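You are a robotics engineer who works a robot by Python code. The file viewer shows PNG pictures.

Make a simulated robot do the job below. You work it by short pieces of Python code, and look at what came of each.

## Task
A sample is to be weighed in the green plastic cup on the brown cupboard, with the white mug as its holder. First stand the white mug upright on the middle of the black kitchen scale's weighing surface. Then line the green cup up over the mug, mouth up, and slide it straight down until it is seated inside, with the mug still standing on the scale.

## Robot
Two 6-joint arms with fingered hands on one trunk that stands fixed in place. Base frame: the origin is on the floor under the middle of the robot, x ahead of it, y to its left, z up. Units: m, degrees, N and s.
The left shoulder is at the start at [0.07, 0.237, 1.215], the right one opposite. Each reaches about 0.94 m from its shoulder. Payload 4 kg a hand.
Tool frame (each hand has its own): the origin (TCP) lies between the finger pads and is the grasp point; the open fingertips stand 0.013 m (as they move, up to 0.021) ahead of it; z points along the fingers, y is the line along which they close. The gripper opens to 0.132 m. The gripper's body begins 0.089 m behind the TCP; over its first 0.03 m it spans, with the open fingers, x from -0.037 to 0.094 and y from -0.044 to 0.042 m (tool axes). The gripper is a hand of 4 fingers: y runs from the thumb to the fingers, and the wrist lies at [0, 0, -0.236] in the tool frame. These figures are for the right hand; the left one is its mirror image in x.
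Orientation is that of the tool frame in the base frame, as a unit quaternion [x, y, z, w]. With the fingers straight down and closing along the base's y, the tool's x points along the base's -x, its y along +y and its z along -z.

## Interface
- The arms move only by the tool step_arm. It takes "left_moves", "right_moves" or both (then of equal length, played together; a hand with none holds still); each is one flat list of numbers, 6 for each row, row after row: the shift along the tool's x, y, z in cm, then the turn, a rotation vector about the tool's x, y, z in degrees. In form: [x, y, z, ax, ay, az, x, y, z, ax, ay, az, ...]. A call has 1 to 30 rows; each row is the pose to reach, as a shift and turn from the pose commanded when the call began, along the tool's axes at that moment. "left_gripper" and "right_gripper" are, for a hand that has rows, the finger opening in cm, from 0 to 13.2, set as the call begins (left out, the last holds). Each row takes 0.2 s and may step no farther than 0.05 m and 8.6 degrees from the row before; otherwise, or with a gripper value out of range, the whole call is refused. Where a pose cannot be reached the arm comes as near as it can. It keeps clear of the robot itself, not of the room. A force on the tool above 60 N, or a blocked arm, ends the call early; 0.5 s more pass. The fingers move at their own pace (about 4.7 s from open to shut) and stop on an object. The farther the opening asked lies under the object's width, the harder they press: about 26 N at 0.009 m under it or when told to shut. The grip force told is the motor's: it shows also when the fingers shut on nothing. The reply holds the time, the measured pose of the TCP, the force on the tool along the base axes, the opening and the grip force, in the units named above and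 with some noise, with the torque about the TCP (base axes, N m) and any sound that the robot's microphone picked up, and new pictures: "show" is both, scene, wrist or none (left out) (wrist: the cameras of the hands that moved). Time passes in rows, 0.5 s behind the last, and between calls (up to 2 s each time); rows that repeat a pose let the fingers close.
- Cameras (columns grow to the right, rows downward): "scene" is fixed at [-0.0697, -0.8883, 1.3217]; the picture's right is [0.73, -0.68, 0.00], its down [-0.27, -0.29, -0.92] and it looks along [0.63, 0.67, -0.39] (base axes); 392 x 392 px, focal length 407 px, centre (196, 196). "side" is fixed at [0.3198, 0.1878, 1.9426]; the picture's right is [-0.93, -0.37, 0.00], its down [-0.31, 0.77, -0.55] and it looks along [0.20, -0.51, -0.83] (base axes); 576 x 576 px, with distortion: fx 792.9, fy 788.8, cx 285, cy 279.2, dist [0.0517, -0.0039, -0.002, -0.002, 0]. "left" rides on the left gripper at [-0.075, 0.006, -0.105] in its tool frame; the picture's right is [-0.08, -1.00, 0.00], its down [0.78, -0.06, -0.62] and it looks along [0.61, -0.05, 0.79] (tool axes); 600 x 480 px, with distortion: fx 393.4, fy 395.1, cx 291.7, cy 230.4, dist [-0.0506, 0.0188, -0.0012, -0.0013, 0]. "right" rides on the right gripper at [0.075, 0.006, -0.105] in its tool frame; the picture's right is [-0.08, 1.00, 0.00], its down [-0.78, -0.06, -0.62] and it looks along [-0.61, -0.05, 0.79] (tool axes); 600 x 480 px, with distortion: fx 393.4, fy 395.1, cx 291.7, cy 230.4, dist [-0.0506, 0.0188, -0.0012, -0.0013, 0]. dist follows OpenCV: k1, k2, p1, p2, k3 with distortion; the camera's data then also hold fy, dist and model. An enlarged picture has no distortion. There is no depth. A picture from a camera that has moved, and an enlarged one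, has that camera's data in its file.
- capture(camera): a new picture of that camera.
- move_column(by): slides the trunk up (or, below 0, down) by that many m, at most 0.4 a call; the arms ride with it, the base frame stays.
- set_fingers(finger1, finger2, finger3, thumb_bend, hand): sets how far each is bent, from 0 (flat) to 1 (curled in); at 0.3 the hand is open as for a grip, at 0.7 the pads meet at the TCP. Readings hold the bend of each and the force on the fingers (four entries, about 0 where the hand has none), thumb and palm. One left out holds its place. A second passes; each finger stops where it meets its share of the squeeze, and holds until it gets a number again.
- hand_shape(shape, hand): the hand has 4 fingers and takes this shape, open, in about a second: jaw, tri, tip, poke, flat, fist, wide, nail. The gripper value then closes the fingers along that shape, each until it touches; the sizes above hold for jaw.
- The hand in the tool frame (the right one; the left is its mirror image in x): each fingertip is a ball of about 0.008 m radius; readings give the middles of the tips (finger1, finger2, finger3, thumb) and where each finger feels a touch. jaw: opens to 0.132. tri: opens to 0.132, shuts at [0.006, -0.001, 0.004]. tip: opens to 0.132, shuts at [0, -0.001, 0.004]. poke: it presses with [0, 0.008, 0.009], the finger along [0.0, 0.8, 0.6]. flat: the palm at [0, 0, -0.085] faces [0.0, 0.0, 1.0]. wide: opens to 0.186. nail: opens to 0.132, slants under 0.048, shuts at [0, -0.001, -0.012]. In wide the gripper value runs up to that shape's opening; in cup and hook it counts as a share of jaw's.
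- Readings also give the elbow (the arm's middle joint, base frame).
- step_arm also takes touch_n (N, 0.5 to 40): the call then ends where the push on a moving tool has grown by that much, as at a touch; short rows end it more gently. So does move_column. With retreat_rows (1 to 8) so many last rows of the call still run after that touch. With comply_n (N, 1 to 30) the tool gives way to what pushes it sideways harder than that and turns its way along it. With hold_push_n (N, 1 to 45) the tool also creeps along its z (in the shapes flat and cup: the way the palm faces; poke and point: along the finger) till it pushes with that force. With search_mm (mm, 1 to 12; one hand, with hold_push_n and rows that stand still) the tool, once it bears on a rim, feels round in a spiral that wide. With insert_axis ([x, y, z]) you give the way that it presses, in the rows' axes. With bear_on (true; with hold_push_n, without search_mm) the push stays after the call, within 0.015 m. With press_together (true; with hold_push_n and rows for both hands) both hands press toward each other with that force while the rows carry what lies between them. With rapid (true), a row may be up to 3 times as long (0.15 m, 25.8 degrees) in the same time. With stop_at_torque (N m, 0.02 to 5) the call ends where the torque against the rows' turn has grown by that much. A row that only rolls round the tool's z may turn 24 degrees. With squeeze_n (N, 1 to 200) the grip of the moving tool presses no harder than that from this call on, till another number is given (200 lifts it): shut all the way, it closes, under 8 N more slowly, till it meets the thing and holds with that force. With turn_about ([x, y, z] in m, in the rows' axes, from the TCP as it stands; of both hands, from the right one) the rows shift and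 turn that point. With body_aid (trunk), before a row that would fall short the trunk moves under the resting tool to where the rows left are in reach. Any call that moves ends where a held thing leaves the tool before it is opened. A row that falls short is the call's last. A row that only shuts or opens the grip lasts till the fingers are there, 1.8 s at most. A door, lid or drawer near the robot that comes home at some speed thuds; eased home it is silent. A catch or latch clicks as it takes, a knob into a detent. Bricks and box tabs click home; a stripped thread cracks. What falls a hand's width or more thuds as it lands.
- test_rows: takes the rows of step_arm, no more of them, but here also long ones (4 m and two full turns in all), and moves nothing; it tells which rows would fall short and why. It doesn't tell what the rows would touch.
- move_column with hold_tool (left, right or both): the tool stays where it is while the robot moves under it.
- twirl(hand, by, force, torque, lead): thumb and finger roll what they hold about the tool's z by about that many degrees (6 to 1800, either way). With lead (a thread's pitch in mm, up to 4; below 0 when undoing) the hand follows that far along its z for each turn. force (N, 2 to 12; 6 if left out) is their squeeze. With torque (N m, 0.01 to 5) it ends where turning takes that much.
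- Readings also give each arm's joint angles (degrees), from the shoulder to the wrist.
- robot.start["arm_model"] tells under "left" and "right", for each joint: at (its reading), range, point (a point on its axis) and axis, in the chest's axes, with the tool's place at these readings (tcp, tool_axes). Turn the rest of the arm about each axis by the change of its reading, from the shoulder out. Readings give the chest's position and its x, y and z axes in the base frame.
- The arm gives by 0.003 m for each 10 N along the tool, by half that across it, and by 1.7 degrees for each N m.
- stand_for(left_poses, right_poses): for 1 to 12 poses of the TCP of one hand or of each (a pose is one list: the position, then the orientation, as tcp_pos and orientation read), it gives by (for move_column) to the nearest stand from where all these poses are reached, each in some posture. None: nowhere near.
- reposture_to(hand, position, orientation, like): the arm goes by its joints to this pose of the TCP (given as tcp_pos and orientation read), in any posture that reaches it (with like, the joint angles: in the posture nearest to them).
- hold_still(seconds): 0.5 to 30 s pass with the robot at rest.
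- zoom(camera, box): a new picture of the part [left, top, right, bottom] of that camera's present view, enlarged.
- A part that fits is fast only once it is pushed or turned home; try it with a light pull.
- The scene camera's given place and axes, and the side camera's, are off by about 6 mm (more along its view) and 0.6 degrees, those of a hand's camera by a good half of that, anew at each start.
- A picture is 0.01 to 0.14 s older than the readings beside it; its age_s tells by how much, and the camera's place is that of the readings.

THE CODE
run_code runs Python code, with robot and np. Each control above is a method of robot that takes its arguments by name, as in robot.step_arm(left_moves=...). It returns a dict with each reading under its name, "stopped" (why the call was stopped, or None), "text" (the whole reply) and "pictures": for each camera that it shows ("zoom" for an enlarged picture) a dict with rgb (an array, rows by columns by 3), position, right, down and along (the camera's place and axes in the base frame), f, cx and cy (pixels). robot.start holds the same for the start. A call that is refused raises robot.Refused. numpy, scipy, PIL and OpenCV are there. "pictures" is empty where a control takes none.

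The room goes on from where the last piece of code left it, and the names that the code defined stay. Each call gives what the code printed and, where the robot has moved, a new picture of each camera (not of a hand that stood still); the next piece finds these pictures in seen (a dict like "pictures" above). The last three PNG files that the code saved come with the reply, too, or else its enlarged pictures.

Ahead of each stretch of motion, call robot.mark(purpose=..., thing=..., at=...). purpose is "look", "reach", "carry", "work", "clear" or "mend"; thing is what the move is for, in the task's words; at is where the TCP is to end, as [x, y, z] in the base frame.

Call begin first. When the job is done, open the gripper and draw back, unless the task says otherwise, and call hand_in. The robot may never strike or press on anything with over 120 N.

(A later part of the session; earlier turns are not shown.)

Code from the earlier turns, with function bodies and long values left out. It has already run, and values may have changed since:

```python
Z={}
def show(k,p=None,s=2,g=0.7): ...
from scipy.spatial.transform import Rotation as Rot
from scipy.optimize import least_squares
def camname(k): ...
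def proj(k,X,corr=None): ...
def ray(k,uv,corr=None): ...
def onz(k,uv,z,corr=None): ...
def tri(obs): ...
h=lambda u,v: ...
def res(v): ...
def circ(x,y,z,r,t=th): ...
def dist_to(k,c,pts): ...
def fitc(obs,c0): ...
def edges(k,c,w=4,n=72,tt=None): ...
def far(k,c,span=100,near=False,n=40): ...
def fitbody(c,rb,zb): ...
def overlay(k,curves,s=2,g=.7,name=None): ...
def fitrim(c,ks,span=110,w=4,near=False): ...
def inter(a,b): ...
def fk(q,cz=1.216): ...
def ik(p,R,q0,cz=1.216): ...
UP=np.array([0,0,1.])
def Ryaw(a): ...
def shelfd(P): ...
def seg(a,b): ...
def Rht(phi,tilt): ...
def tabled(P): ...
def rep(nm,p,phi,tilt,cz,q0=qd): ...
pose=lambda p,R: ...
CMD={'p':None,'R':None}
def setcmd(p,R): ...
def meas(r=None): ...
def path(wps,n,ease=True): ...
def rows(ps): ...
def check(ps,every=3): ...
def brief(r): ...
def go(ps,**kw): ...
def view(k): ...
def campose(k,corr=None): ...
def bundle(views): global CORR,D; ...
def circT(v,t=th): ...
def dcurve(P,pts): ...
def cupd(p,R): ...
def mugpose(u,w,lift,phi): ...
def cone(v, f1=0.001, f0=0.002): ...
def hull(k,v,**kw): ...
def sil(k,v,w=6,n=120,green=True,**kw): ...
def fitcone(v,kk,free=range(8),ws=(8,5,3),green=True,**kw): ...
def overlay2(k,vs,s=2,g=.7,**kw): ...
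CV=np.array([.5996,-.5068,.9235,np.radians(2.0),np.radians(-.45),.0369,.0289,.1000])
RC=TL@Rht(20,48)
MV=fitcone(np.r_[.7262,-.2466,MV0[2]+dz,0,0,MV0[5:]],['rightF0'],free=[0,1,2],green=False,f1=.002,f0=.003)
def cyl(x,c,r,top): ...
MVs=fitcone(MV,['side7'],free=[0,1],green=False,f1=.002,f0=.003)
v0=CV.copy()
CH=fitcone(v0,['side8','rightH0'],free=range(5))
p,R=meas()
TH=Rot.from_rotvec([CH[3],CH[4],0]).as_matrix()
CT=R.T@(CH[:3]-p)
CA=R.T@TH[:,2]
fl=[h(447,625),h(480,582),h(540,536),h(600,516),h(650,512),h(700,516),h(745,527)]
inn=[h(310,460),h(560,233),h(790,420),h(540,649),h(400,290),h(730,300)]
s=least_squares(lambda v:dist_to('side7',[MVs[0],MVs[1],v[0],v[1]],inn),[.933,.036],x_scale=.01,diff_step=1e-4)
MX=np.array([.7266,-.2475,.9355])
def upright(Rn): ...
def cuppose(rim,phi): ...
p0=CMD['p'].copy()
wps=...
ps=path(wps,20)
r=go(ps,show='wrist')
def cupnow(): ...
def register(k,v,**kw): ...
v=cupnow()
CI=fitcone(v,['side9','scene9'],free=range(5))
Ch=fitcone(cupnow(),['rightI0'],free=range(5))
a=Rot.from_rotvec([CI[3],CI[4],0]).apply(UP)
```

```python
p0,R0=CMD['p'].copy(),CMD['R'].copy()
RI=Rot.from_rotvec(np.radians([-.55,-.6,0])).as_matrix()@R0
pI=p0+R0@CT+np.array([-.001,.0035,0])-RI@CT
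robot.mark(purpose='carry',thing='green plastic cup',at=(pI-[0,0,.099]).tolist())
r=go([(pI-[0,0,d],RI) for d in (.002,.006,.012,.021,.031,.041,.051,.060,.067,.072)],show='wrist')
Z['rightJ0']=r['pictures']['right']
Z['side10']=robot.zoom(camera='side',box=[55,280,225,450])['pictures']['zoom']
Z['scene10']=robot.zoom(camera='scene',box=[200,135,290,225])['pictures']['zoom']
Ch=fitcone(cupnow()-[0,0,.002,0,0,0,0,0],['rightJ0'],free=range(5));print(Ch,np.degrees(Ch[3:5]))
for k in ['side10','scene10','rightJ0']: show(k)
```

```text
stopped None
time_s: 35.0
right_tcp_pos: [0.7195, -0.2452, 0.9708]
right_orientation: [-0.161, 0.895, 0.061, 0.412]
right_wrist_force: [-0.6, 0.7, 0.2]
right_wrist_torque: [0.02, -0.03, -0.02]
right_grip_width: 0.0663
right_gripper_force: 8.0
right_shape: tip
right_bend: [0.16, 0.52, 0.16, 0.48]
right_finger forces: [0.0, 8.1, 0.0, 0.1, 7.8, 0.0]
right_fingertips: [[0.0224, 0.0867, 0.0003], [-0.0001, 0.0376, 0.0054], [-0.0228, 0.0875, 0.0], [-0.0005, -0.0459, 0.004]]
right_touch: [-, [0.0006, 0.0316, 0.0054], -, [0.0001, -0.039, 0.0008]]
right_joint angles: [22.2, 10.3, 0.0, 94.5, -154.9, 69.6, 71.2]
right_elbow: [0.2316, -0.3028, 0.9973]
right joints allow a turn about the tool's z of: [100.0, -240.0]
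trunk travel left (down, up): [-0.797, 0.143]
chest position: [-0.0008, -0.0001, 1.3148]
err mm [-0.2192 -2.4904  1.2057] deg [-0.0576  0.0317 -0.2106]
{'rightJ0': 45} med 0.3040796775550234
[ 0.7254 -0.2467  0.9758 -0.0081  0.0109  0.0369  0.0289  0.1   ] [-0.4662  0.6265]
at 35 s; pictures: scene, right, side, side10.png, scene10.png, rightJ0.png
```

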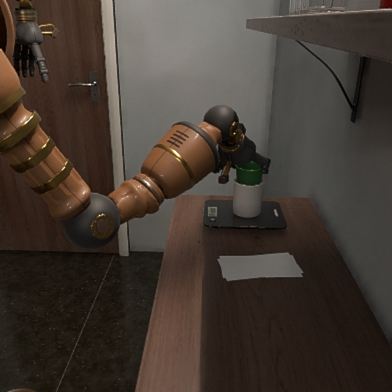

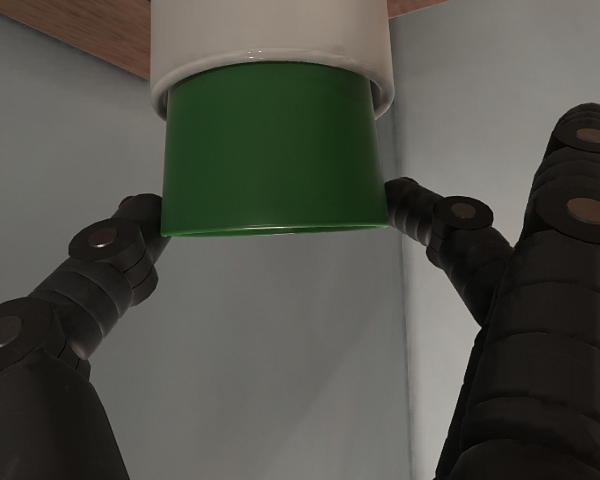

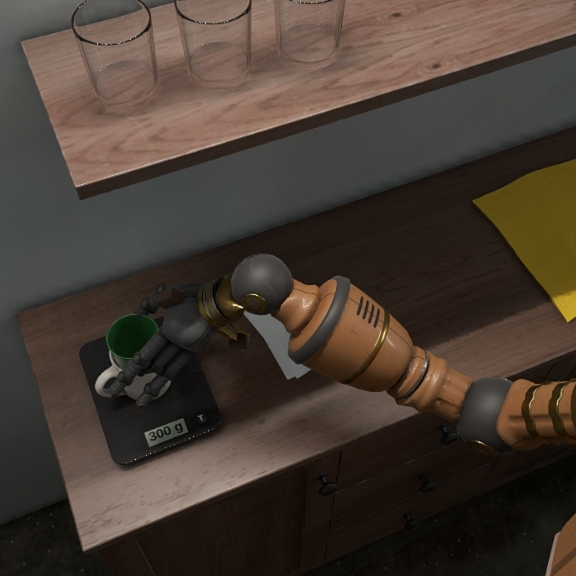

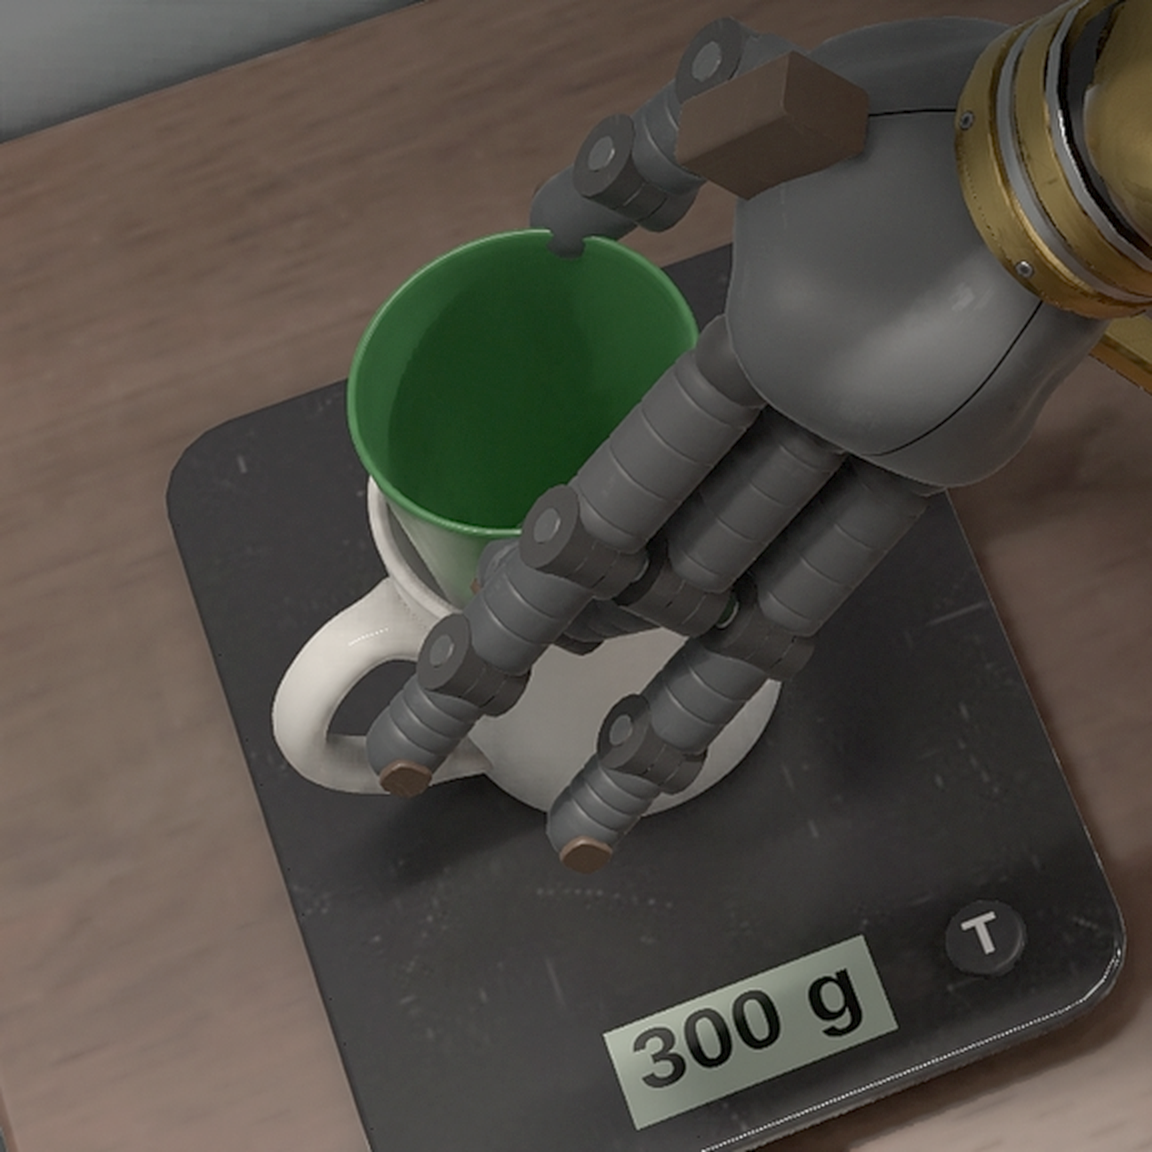

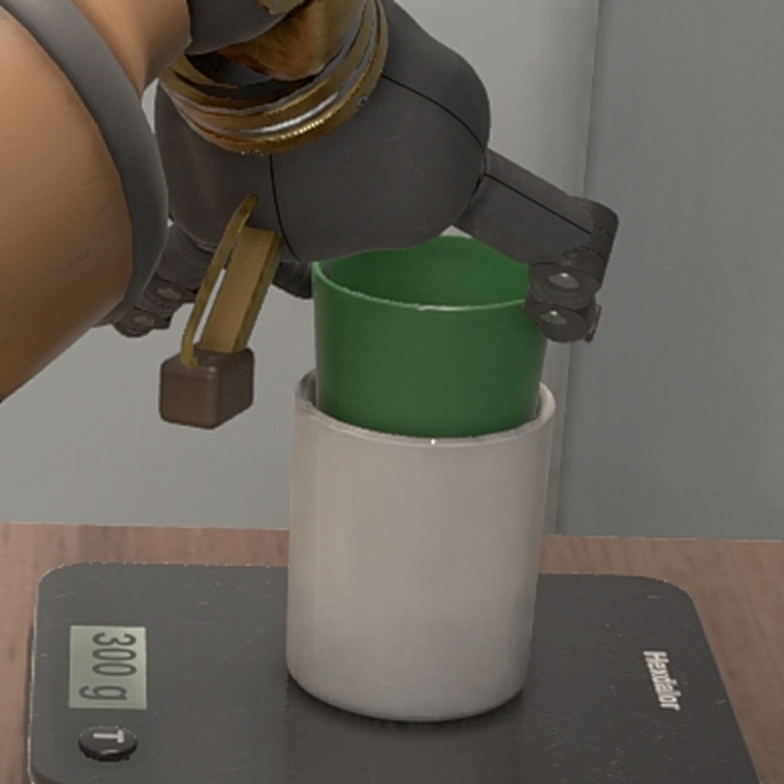

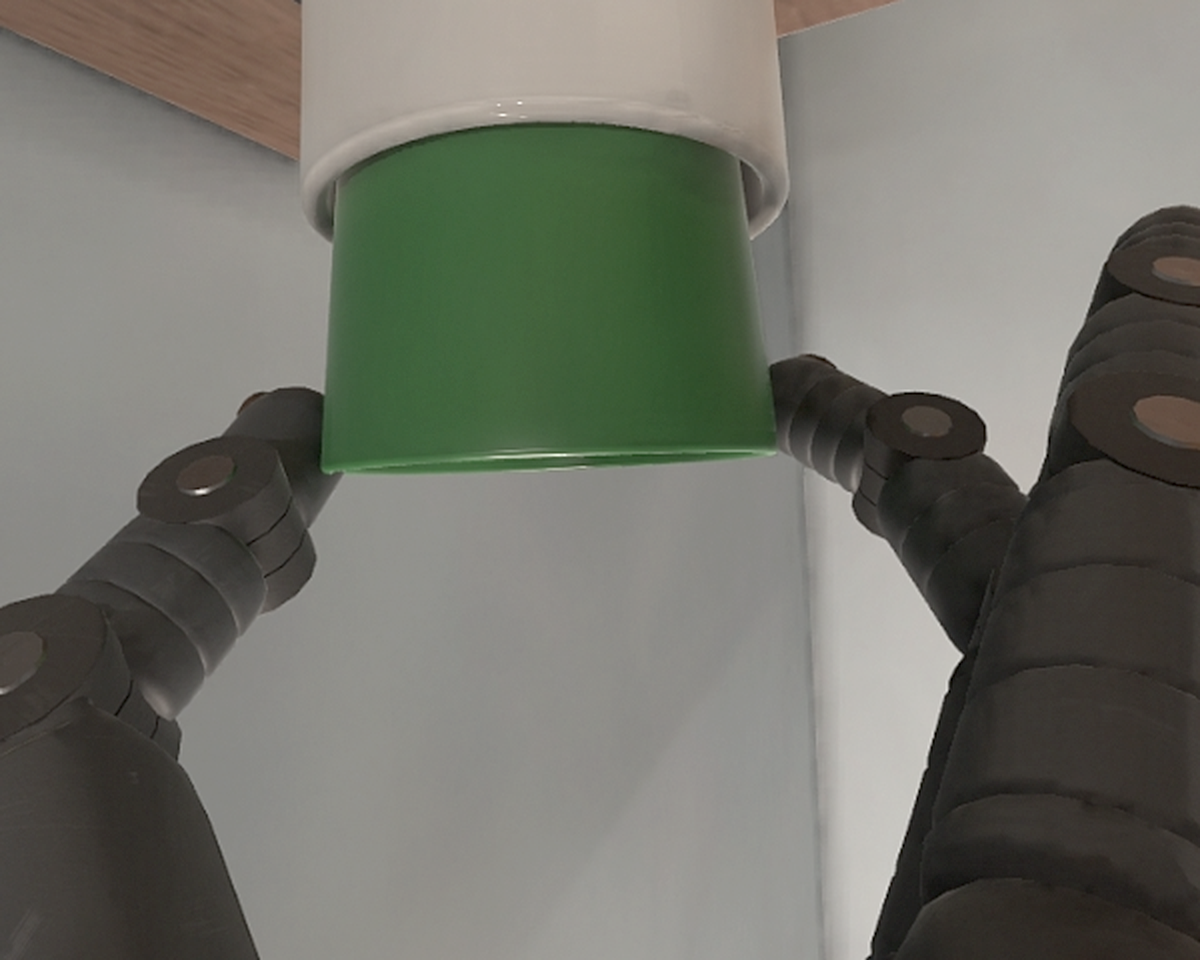

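```python
p0=CMD['p']+[.0006,.0012,0]
robot.mark(purpose='carry',thing='green plastic cup',at=(p0-[0,0,.028]).tolist())
r=go([(p0-[0,0,d],RI) for d in (.004,.009,.014,.018,.021,.023,.025,.0265,.028,.0295,.031,.032)],touch_n=2.5,show='wrist')
Z['rightK0']=r['pictures']['right']
Z['side11']=robot.zoom(camera='side',box=[55,280,225,450])['pictures']['zoom']
Z['scene11']=robot.zoom(camera='scene',box=[200,135,290,225])['pictures']['zoom']
for k in ['side11','scene11','rightK0']: show(k)
```

```text
stopped stopped in row 6 (right hand): the force on the tool changed by as much as was asked; the commanded pose now lies on the row's line, as far along as the tool got
time_s: 36.7
right_tcp_pos: [0.7206, -0.2422, 0.9527]
right_orientation: [-0.162, 0.895, 0.062, 0.41]
right_wrist_force: [-1.0, -1.1, -0.3]
right_wrist_torque: [0.02, 0.05, 0.0]
right_grip_width: 0.0663
right_gripper_force: 8.1
right_shape: tip
right_bend: [0.16, 0.52, 0.16, 0.48]
right_finger forces: [0.0, 7.8, 0.1, 0.0, 8.1, 0.0]
right_fingertips: [[0.0224, 0.0867, 0.0003], [-0.0001, 0.0376, 0.0054], [-0.0228, 0.0875, 0.0], [-0.0005, -0.0459, 0.004]]
right_touch: [-, [-0.0001, 0.0312, 0.0053], -, [0.0001, -0.0386, 0.0011]]
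right_joint angles: [21.2, 9.8, 0.0, 92.9, -155.0, 67.2, 70.2]
right_elbow: [0.2222, -0.2973, 0.995]
right joints allow a turn about the tool's z of: [100.0, -240.0]
trunk travel left (down, up): [-0.797, 0.143]
chest position: [0.0013, -0.0007, 1.3138]
stopped in row 6 (right hand): the force on the tool changed by as much as was asked; the commanded pose now lies on the row's line, as far along as the tool got
err mm [0. 0. 0.] deg [0. 0. 0.]
at 37 s; pictures: scene, right, side, side11.png, scene11.png, rightK0.png
```

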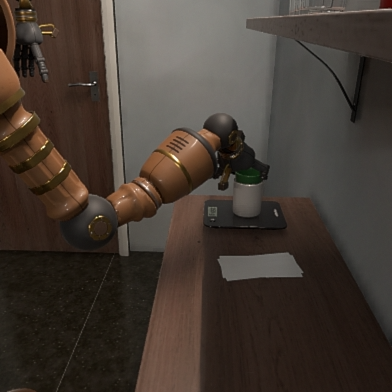

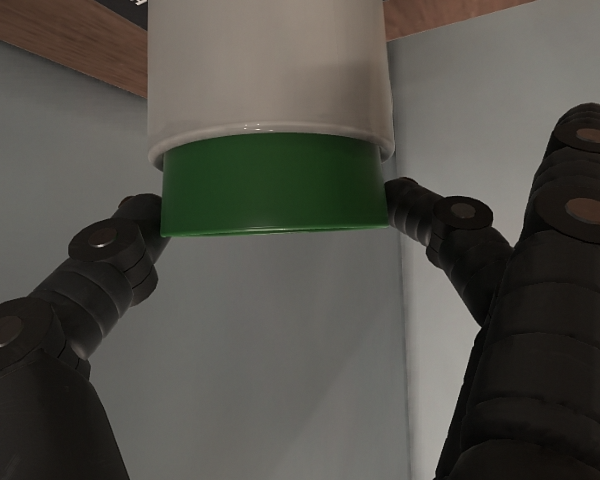

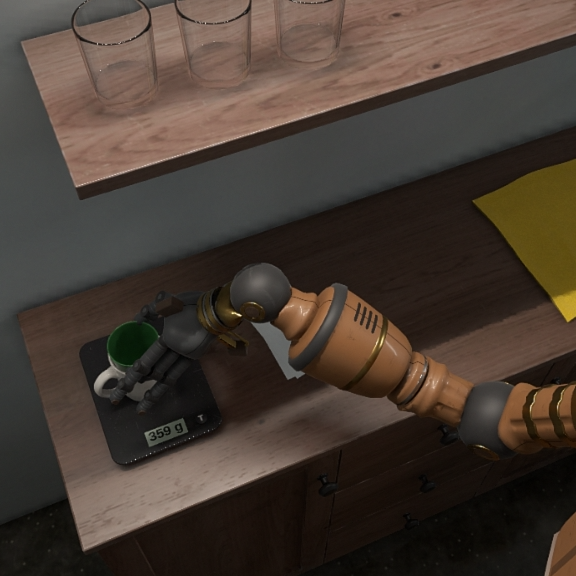

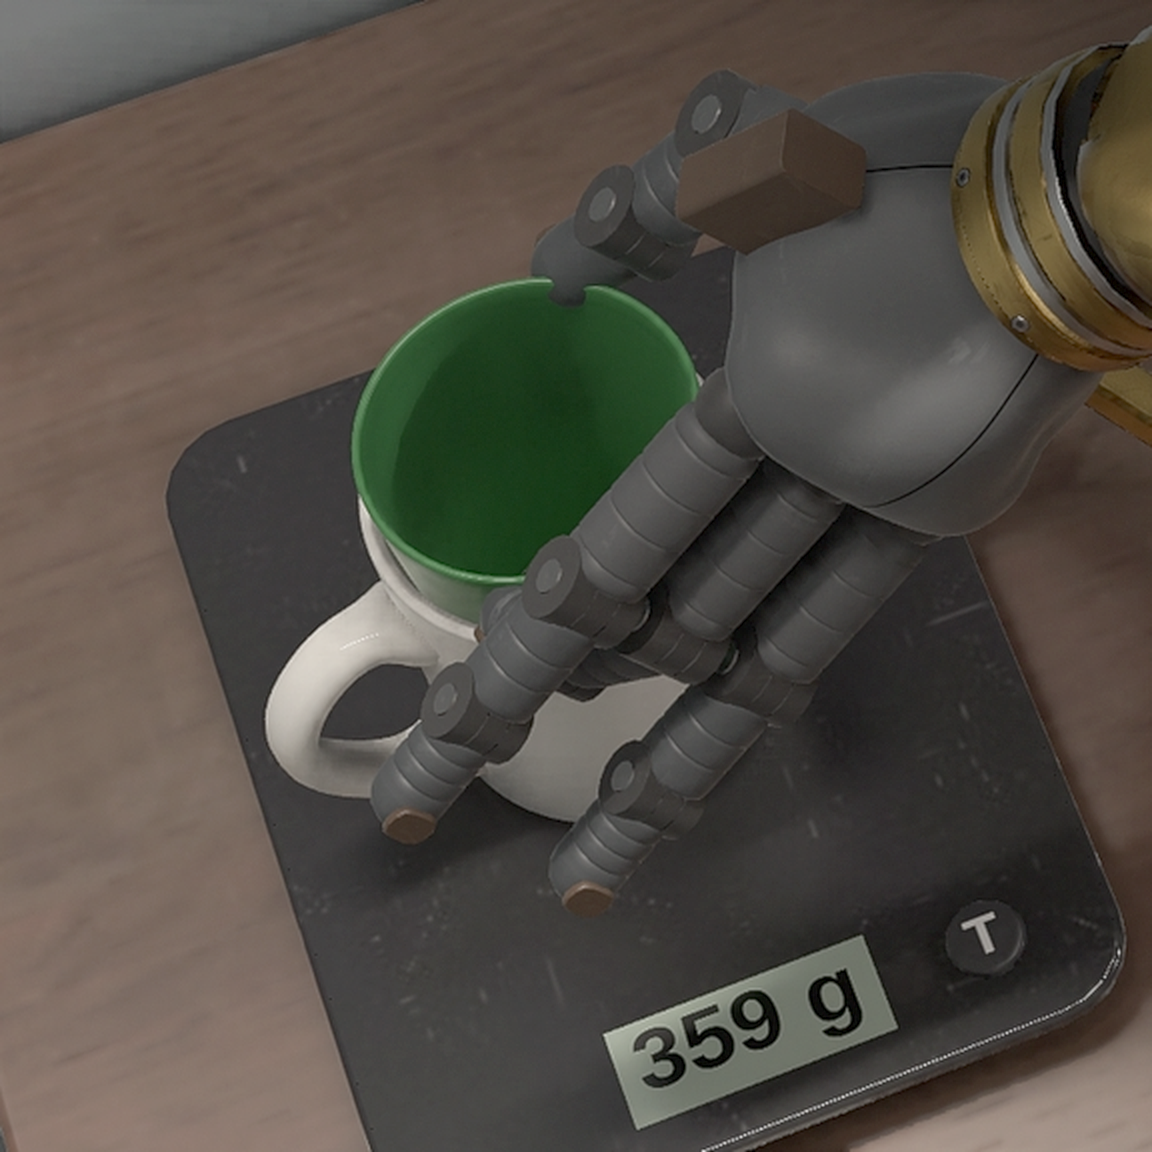

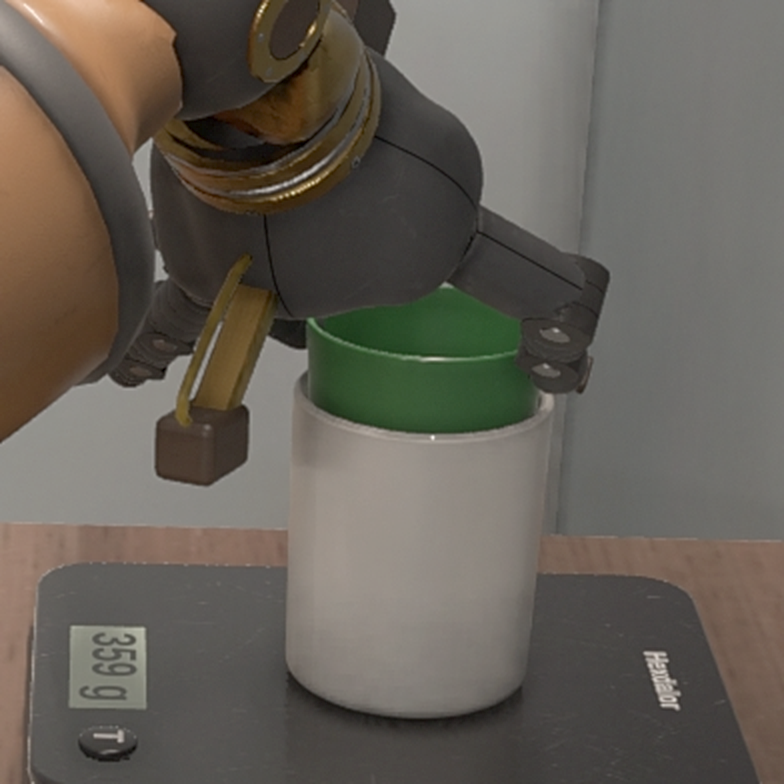

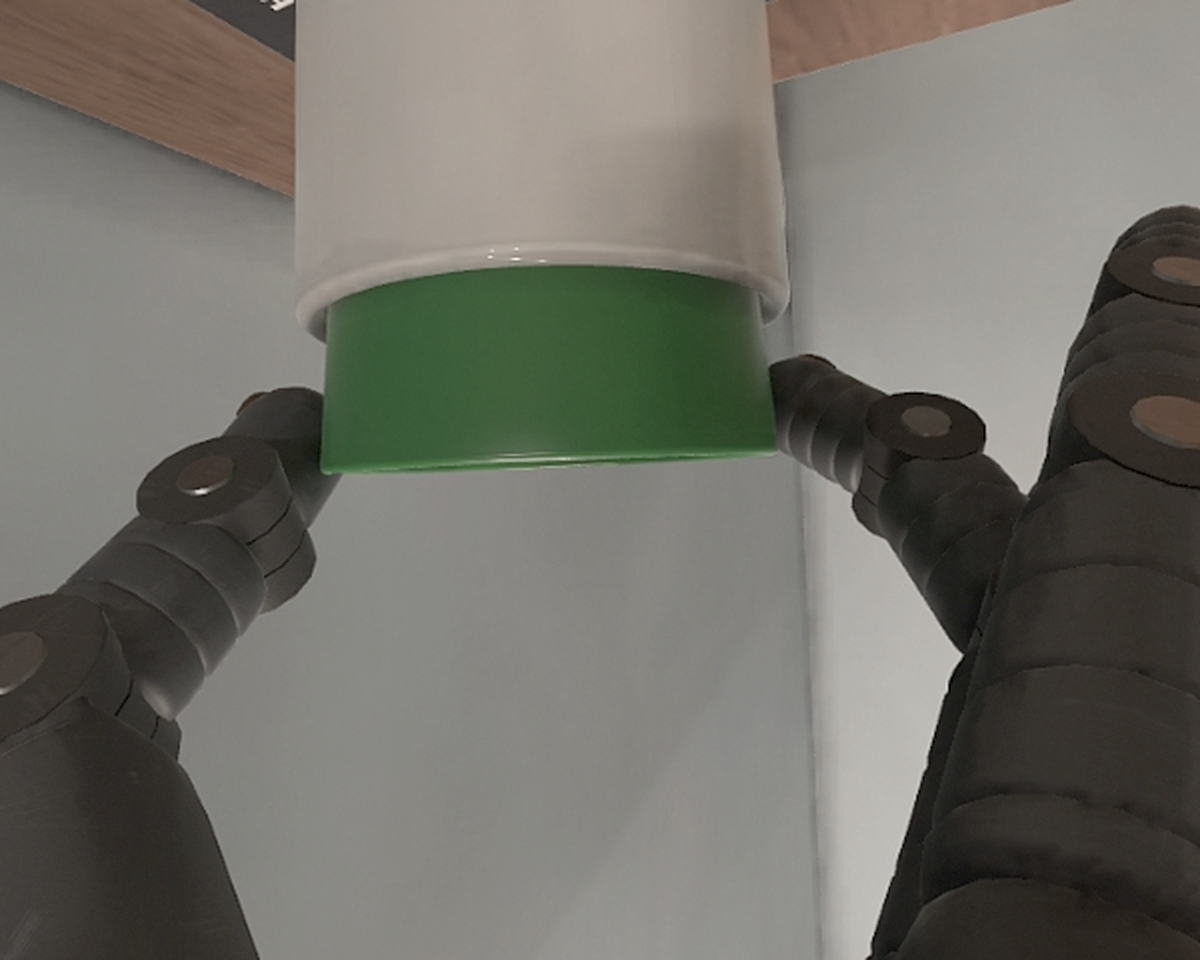

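```python
Z['rightK1']=robot.zoom(camera='right',box=[125,20,425,260])['pictures']['zoom']
Z['side12']=robot.zoom(camera='side',box=[85,312,181,408])['pictures']['zoom']
Z['scene12']=robot.zoom(camera='scene',box=[200,125,300,225])['pictures']['zoom']
Z['scene12']['cx']=Z['scene9']['cx'];Z['scene12']['cy']=Z['scene9']['cy']
Ck=fitcone(cupnow()-[0,0,.002,0,0,0,0,0],['rightK0'],free=range(5));print('cup',Ck,np.degrees(Ck[3:5]))
for k in ['rightJ0','rightK0']:
    Mk=fitcone(MV,[k],free=[0,1],green=False,f1=.002,f0=.003);print('mug',k,Mk)
Mk=fitcone(MVs,['side12','scene12'],free=range(5),green=False,f1=.002,f0=.003,ws=(6,3,2));print('mug fixed cams',Mk,np.degrees(Mk[3:5]),MVs)
overlay2('side12',[MVs],f1=.002,f0=.003);overlay2('scene12',[MVs],f1=.002,f0=.003);show('rightK1')
```

```text
{'rightK0': 37} med 0.46036189362169466
cup [ 0.7264 -0.2442  0.9585 -0.0168  0.031   0.0369  0.0289  0.1   ] [-0.9619  1.774 ]
{'rightJ0': 26} med 0.28406989239152836
mug rightJ0 [ 0.7252 -0.2456  0.9349  0.      0.      0.0399  0.0381  0.0936]
{'rightK0': 34} med 0.2891715522783045
mug rightK0 [ 0.7262 -0.2444  0.9349  0.      0.      0.0399  0.0381  0.0936]
{'side12': 36, 'scene12': 97} med 0.5015491232844624
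mug fixed cams [ 0.7263 -0.2488  0.9355  0.0214 -0.0081  0.0399  0.0381  0.0936] [ 1.226  -0.4619] [ 0.7264 -0.2484  0.9349  0.      0.      0.0399  0.0381  0.0936]
at 37 s; pictures: side12.png, scene12.png, rightK1.png
```

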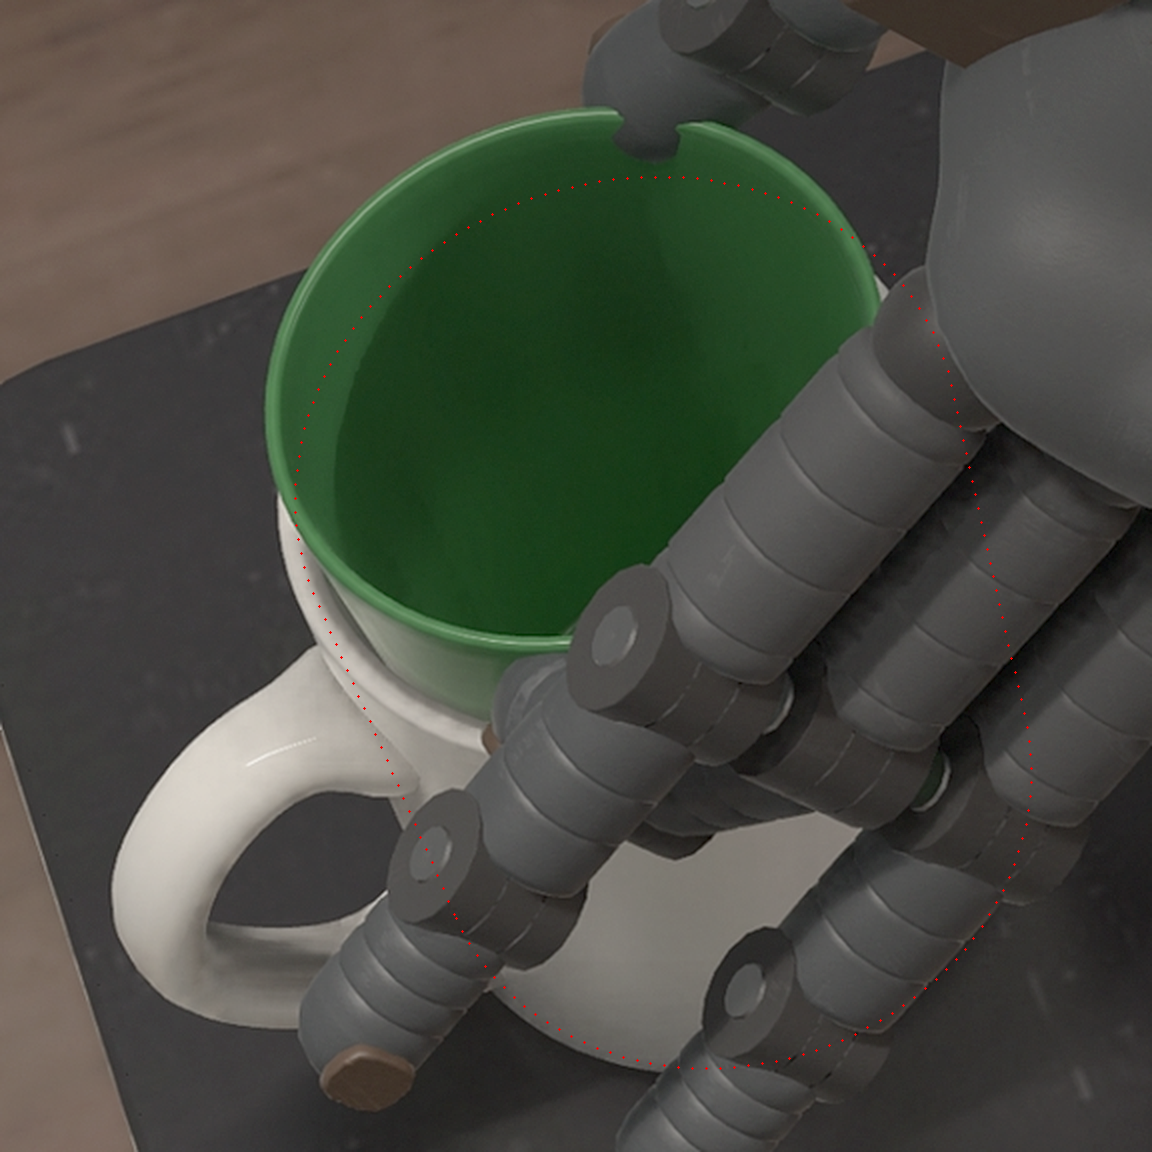

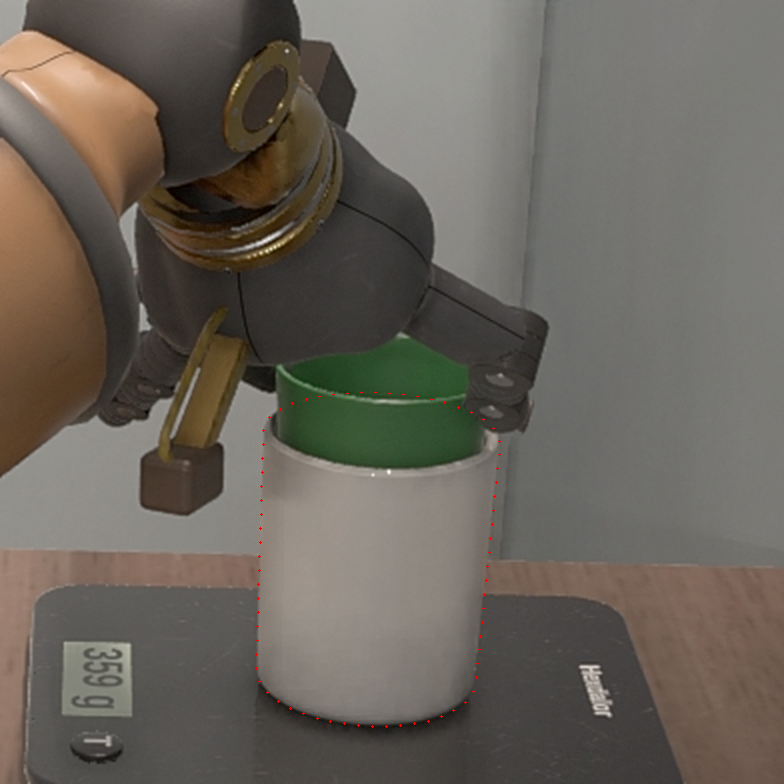

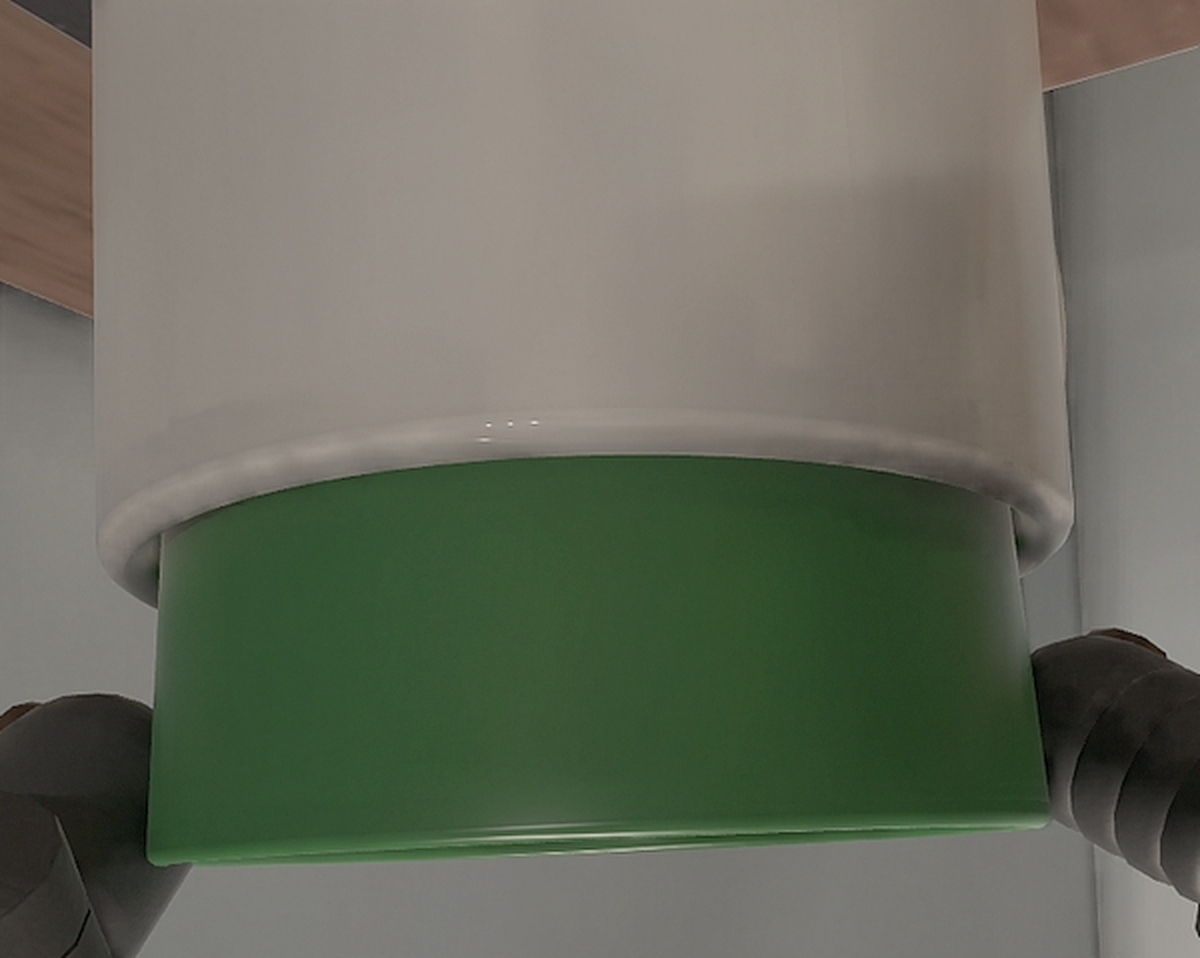

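```python
p0=CMD['p']+[-.0012,-.0012,0];R0=CMD['R'].copy()
robot.mark(purpose='work',thing='green plastic cup',at=(p0-[0,0,.009]).tolist())
r=go([(p0-[0,0,d],R0) for d in (.001,.0025,.004,.0055,.007,.0085,.010,.011)],touch_n=4.0,show='wrist')
Z['rightL0']=r['pictures']['right']
Z['rightL1']=robot.zoom(camera='right',box=[125,20,425,260])['pictures']['zoom']
Z['side13']=robot.zoom(camera='side',box=[85,312,181,408])['pictures']['zoom']
Z['scene13']=robot.zoom(camera='scene',box=[200,125,300,225])['pictures']['zoom']
Z['scene13']['cx']=Z['scene9']['cx'];Z['scene13']['cy']=Z['scene9']['cy']
overlay2('side13',[MVs],f1=.002,f0=.003);overlay2('scene13',[MVs],f1=.002,f0=.003);show('rightL1')
```

```text
stopped stopped in row 4 (right hand): the force on the tool changed by as much as was asked; the commanded pose now lies on the row's line, as far along as the tool got
time_s: 38.0
right_tcp_pos: [0.7205, -0.2422, 0.9525]
right_orientation: [-0.162, 0.895, 0.062, 0.411]
right_wrist_force: [0.7, -0.7, 0.5]
right_wrist_torque: [0.0, 0.01, 0.01]
right_grip_width: 0.0663
right_gripper_force: 7.9
right_shape: tip
right_bend: [0.16, 0.52, 0.16, 0.48]
right_finger forces: [0.0, 7.8, 0.1, 0.0, 8.2, 0.0]
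right_fingertips: [[0.0224, 0.0867, 0.0003], [-0.0001, 0.0376, 0.0054], [-0.0228, 0.0875, 0.0], [-0.0005, -0.0459, 0.004]]
right_touch: [-, [-0.0001, 0.0322, 0.0057], -, [-0.0003, -0.0388, 0.0007]]
right_joint angles: [21.1, 10.1, 0.0, 92.9, -154.8, 67.0, 70.1]
right_elbow: [0.2263, -0.2998, 0.9966]
right joints allow a turn about the tool's z of: [100.0, -240.0]
trunk travel left (down, up): [-0.797, 0.143]
chest position: [-0.0017, -0.0001, 1.3145]
stopped in row 4 (right hand): the force on the tool changed by as much as was asked; the commanded pose now lies on the row's line, as far along as the tool got
err mm [0. 0. 0.] deg [0. 0. 0.]
at 38 s; pictures: scene, side, side13.png, scene13.png, rightL1.png
```

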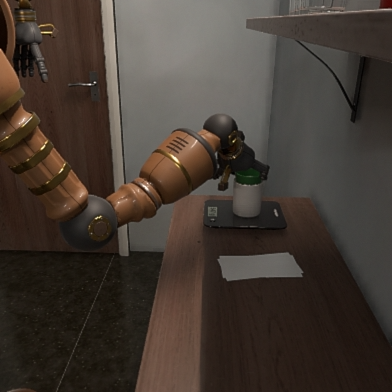

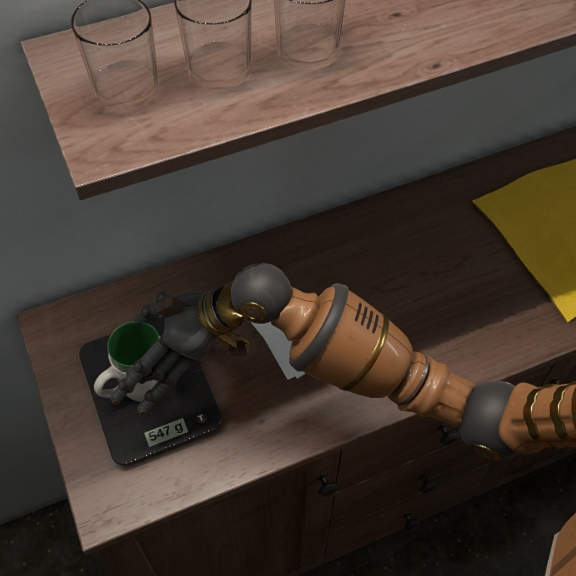

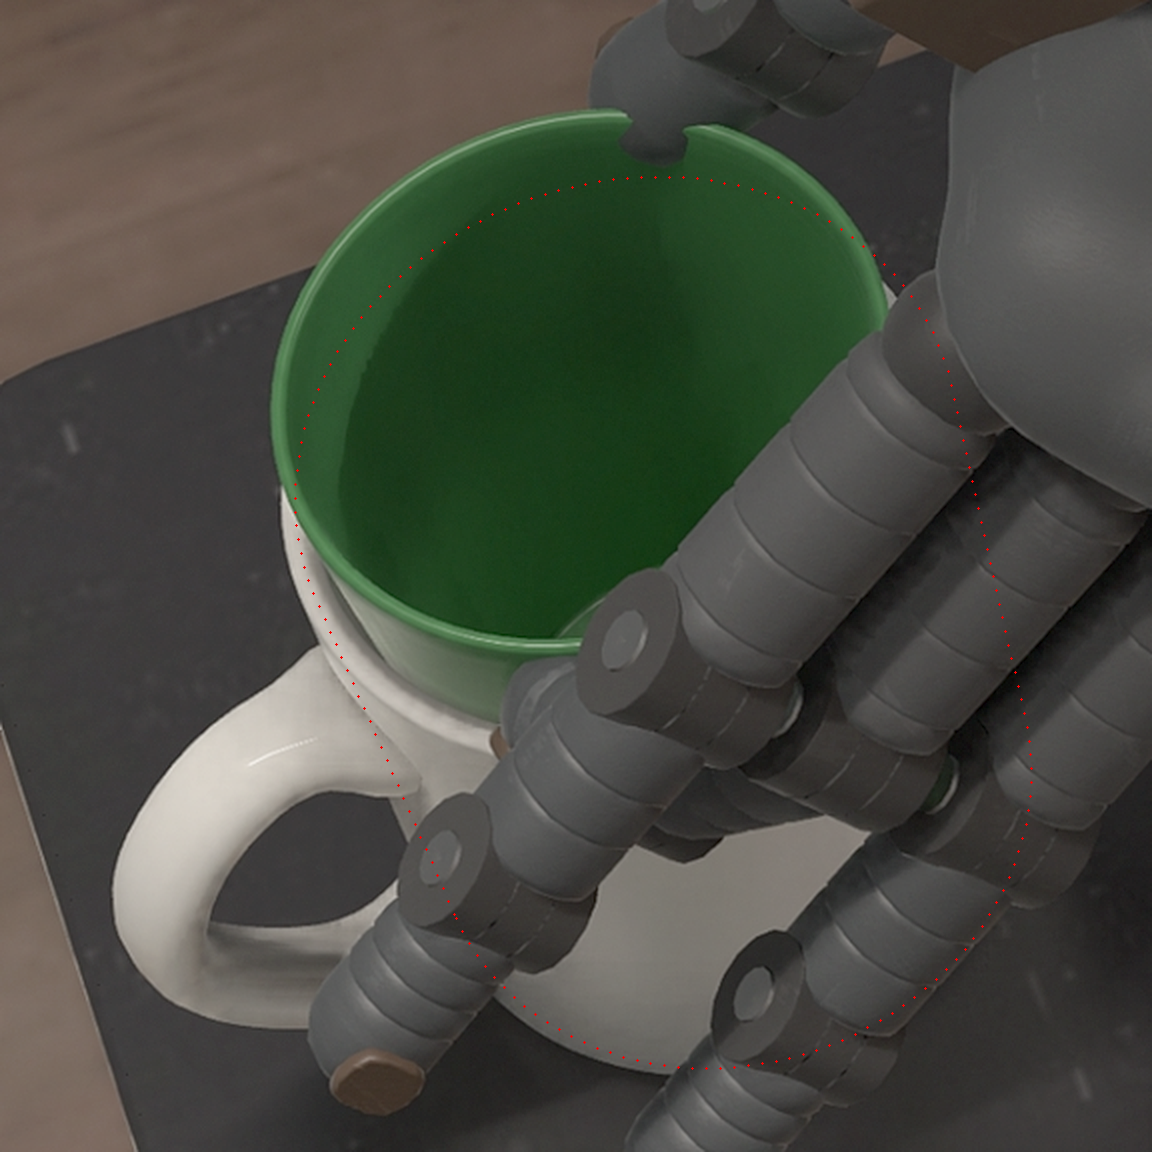

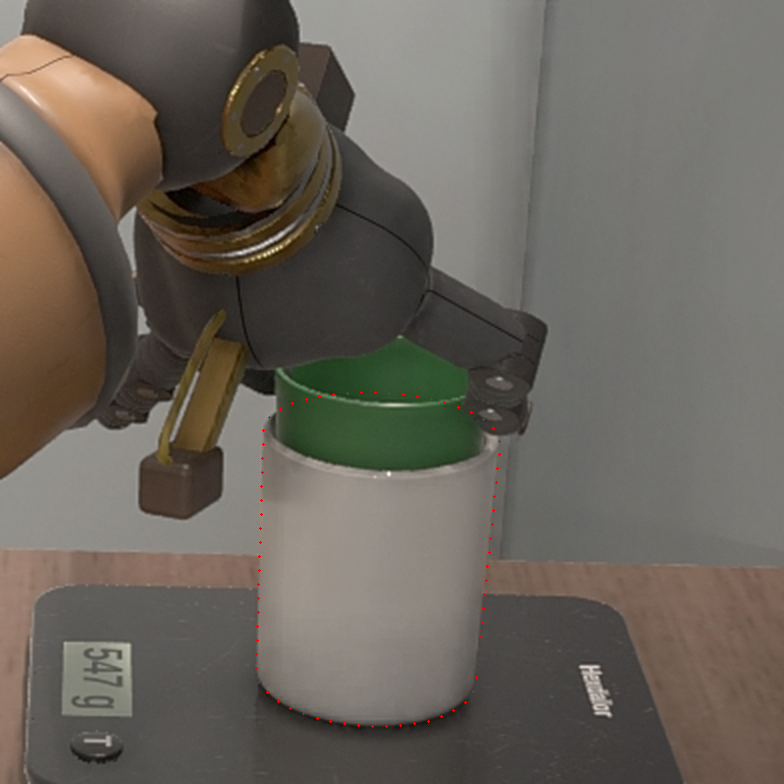

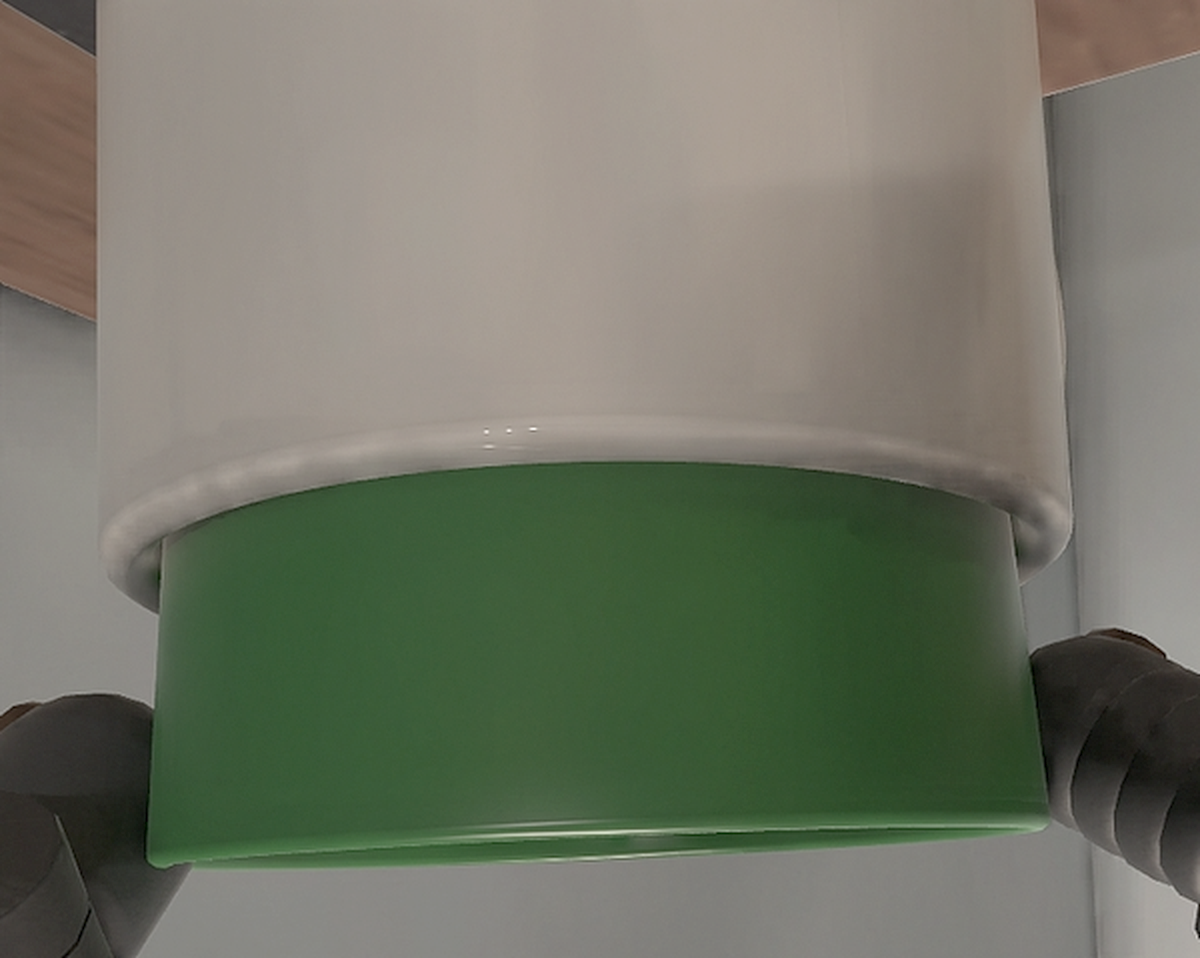

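```python
def twist(p0,R0,a,d):
    R=Rot.from_euler('z',a,degrees=True).as_matrix()@R0
    return (p0+R0@CT-R@CT-[0,0,d],R)
p0=CMD['p'].copy();R0=CMD['R'].copy()
robot.mark(purpose='work',thing='green plastic cup',at=(p0-[0,0,.008]).tolist())
r=go([twist(p0,R0,a,d) for a,d in ((2,-.0005),(4.5,-.0005),(6.5,0),(7,.0015),(7,.003),(7,.0045),(7,.006),(7,.0075),(7,.009),(7,.0105))],touch_n=4.0,show='wrist')
def look(n):
    Z[f'rightM{n}']=robot.zoom(camera='right',box=[125,20,425,260])['pictures']['zoom']
    Z[f'side{n}']=robot.zoom(camera='side',box=[85,312,181,408])['pictures']['zoom']
    Z[f'scene{n}']=robot.zoom(camera='scene',box=[200,125,300,225])['pictures']['zoom']
    Z[f'scene{n}']['cx']=Z['scene9']['cx'];Z[f'scene{n}']['cy']=Z['scene9']['cy']
    overlay2(f'side{n}',[MVs],f1=.002,f0=.003);overlay2(f'scene{n}',[MVs],f1=.002,f0=.003);show(f'rightM{n}')
look(14)
```

```text
stopped stopped in row 6 (right hand): the force on the tool changed by as much as was asked; the commanded pose now lies on the row's line, as far along as the tool got
time_s: 39.8
right_tcp_pos: [0.7206, -0.2438, 0.9533]
right_orientation: [-0.216, 0.884, 0.087, 0.406]
right_wrist_force: [0.9, 0.2, 1.5]
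right_wrist_torque: [-0.02, -0.01, -0.02]
right_grip_width: 0.0663
right_gripper_force: 8.5
right_shape: tip
right_bend: [0.16, 0.52, 0.16, 0.48]
right_finger forces: [0.0, 7.9, 0.0, 0.0, 7.8, 0.0]
right_fingertips: [[0.0224, 0.0867, 0.0003], [-0.0001, 0.0376, 0.0054], [-0.0228, 0.0875, 0.0], [-0.0005, -0.0459, 0.004]]
right_touch: [-, [0.0001, 0.0331, 0.0052], -, [0.0002, -0.0391, 0.0015]]
right_joint angles: [22.4, 12.7, 0.0, 90.3, -146.5, 67.9, 62.8]
right_elbow: [0.2331, -0.3135, 1.0036]
right joints allow a turn about the tool's z of: [110.0, -230.0]
trunk travel left (down, up): [-0.797, 0.143]
chest position: [0.0007, 0.0002, 1.3145]
stopped in row 6 (right hand): the force on the tool changed by as much as was asked; the commanded pose now lies on the row's line, as far along as the tool got
err mm [0. 0. 0.] deg [0. 0. 0.]
at 40 s; pictures: scene, right, side, side14.png, scene14.png, rightM14.png
```

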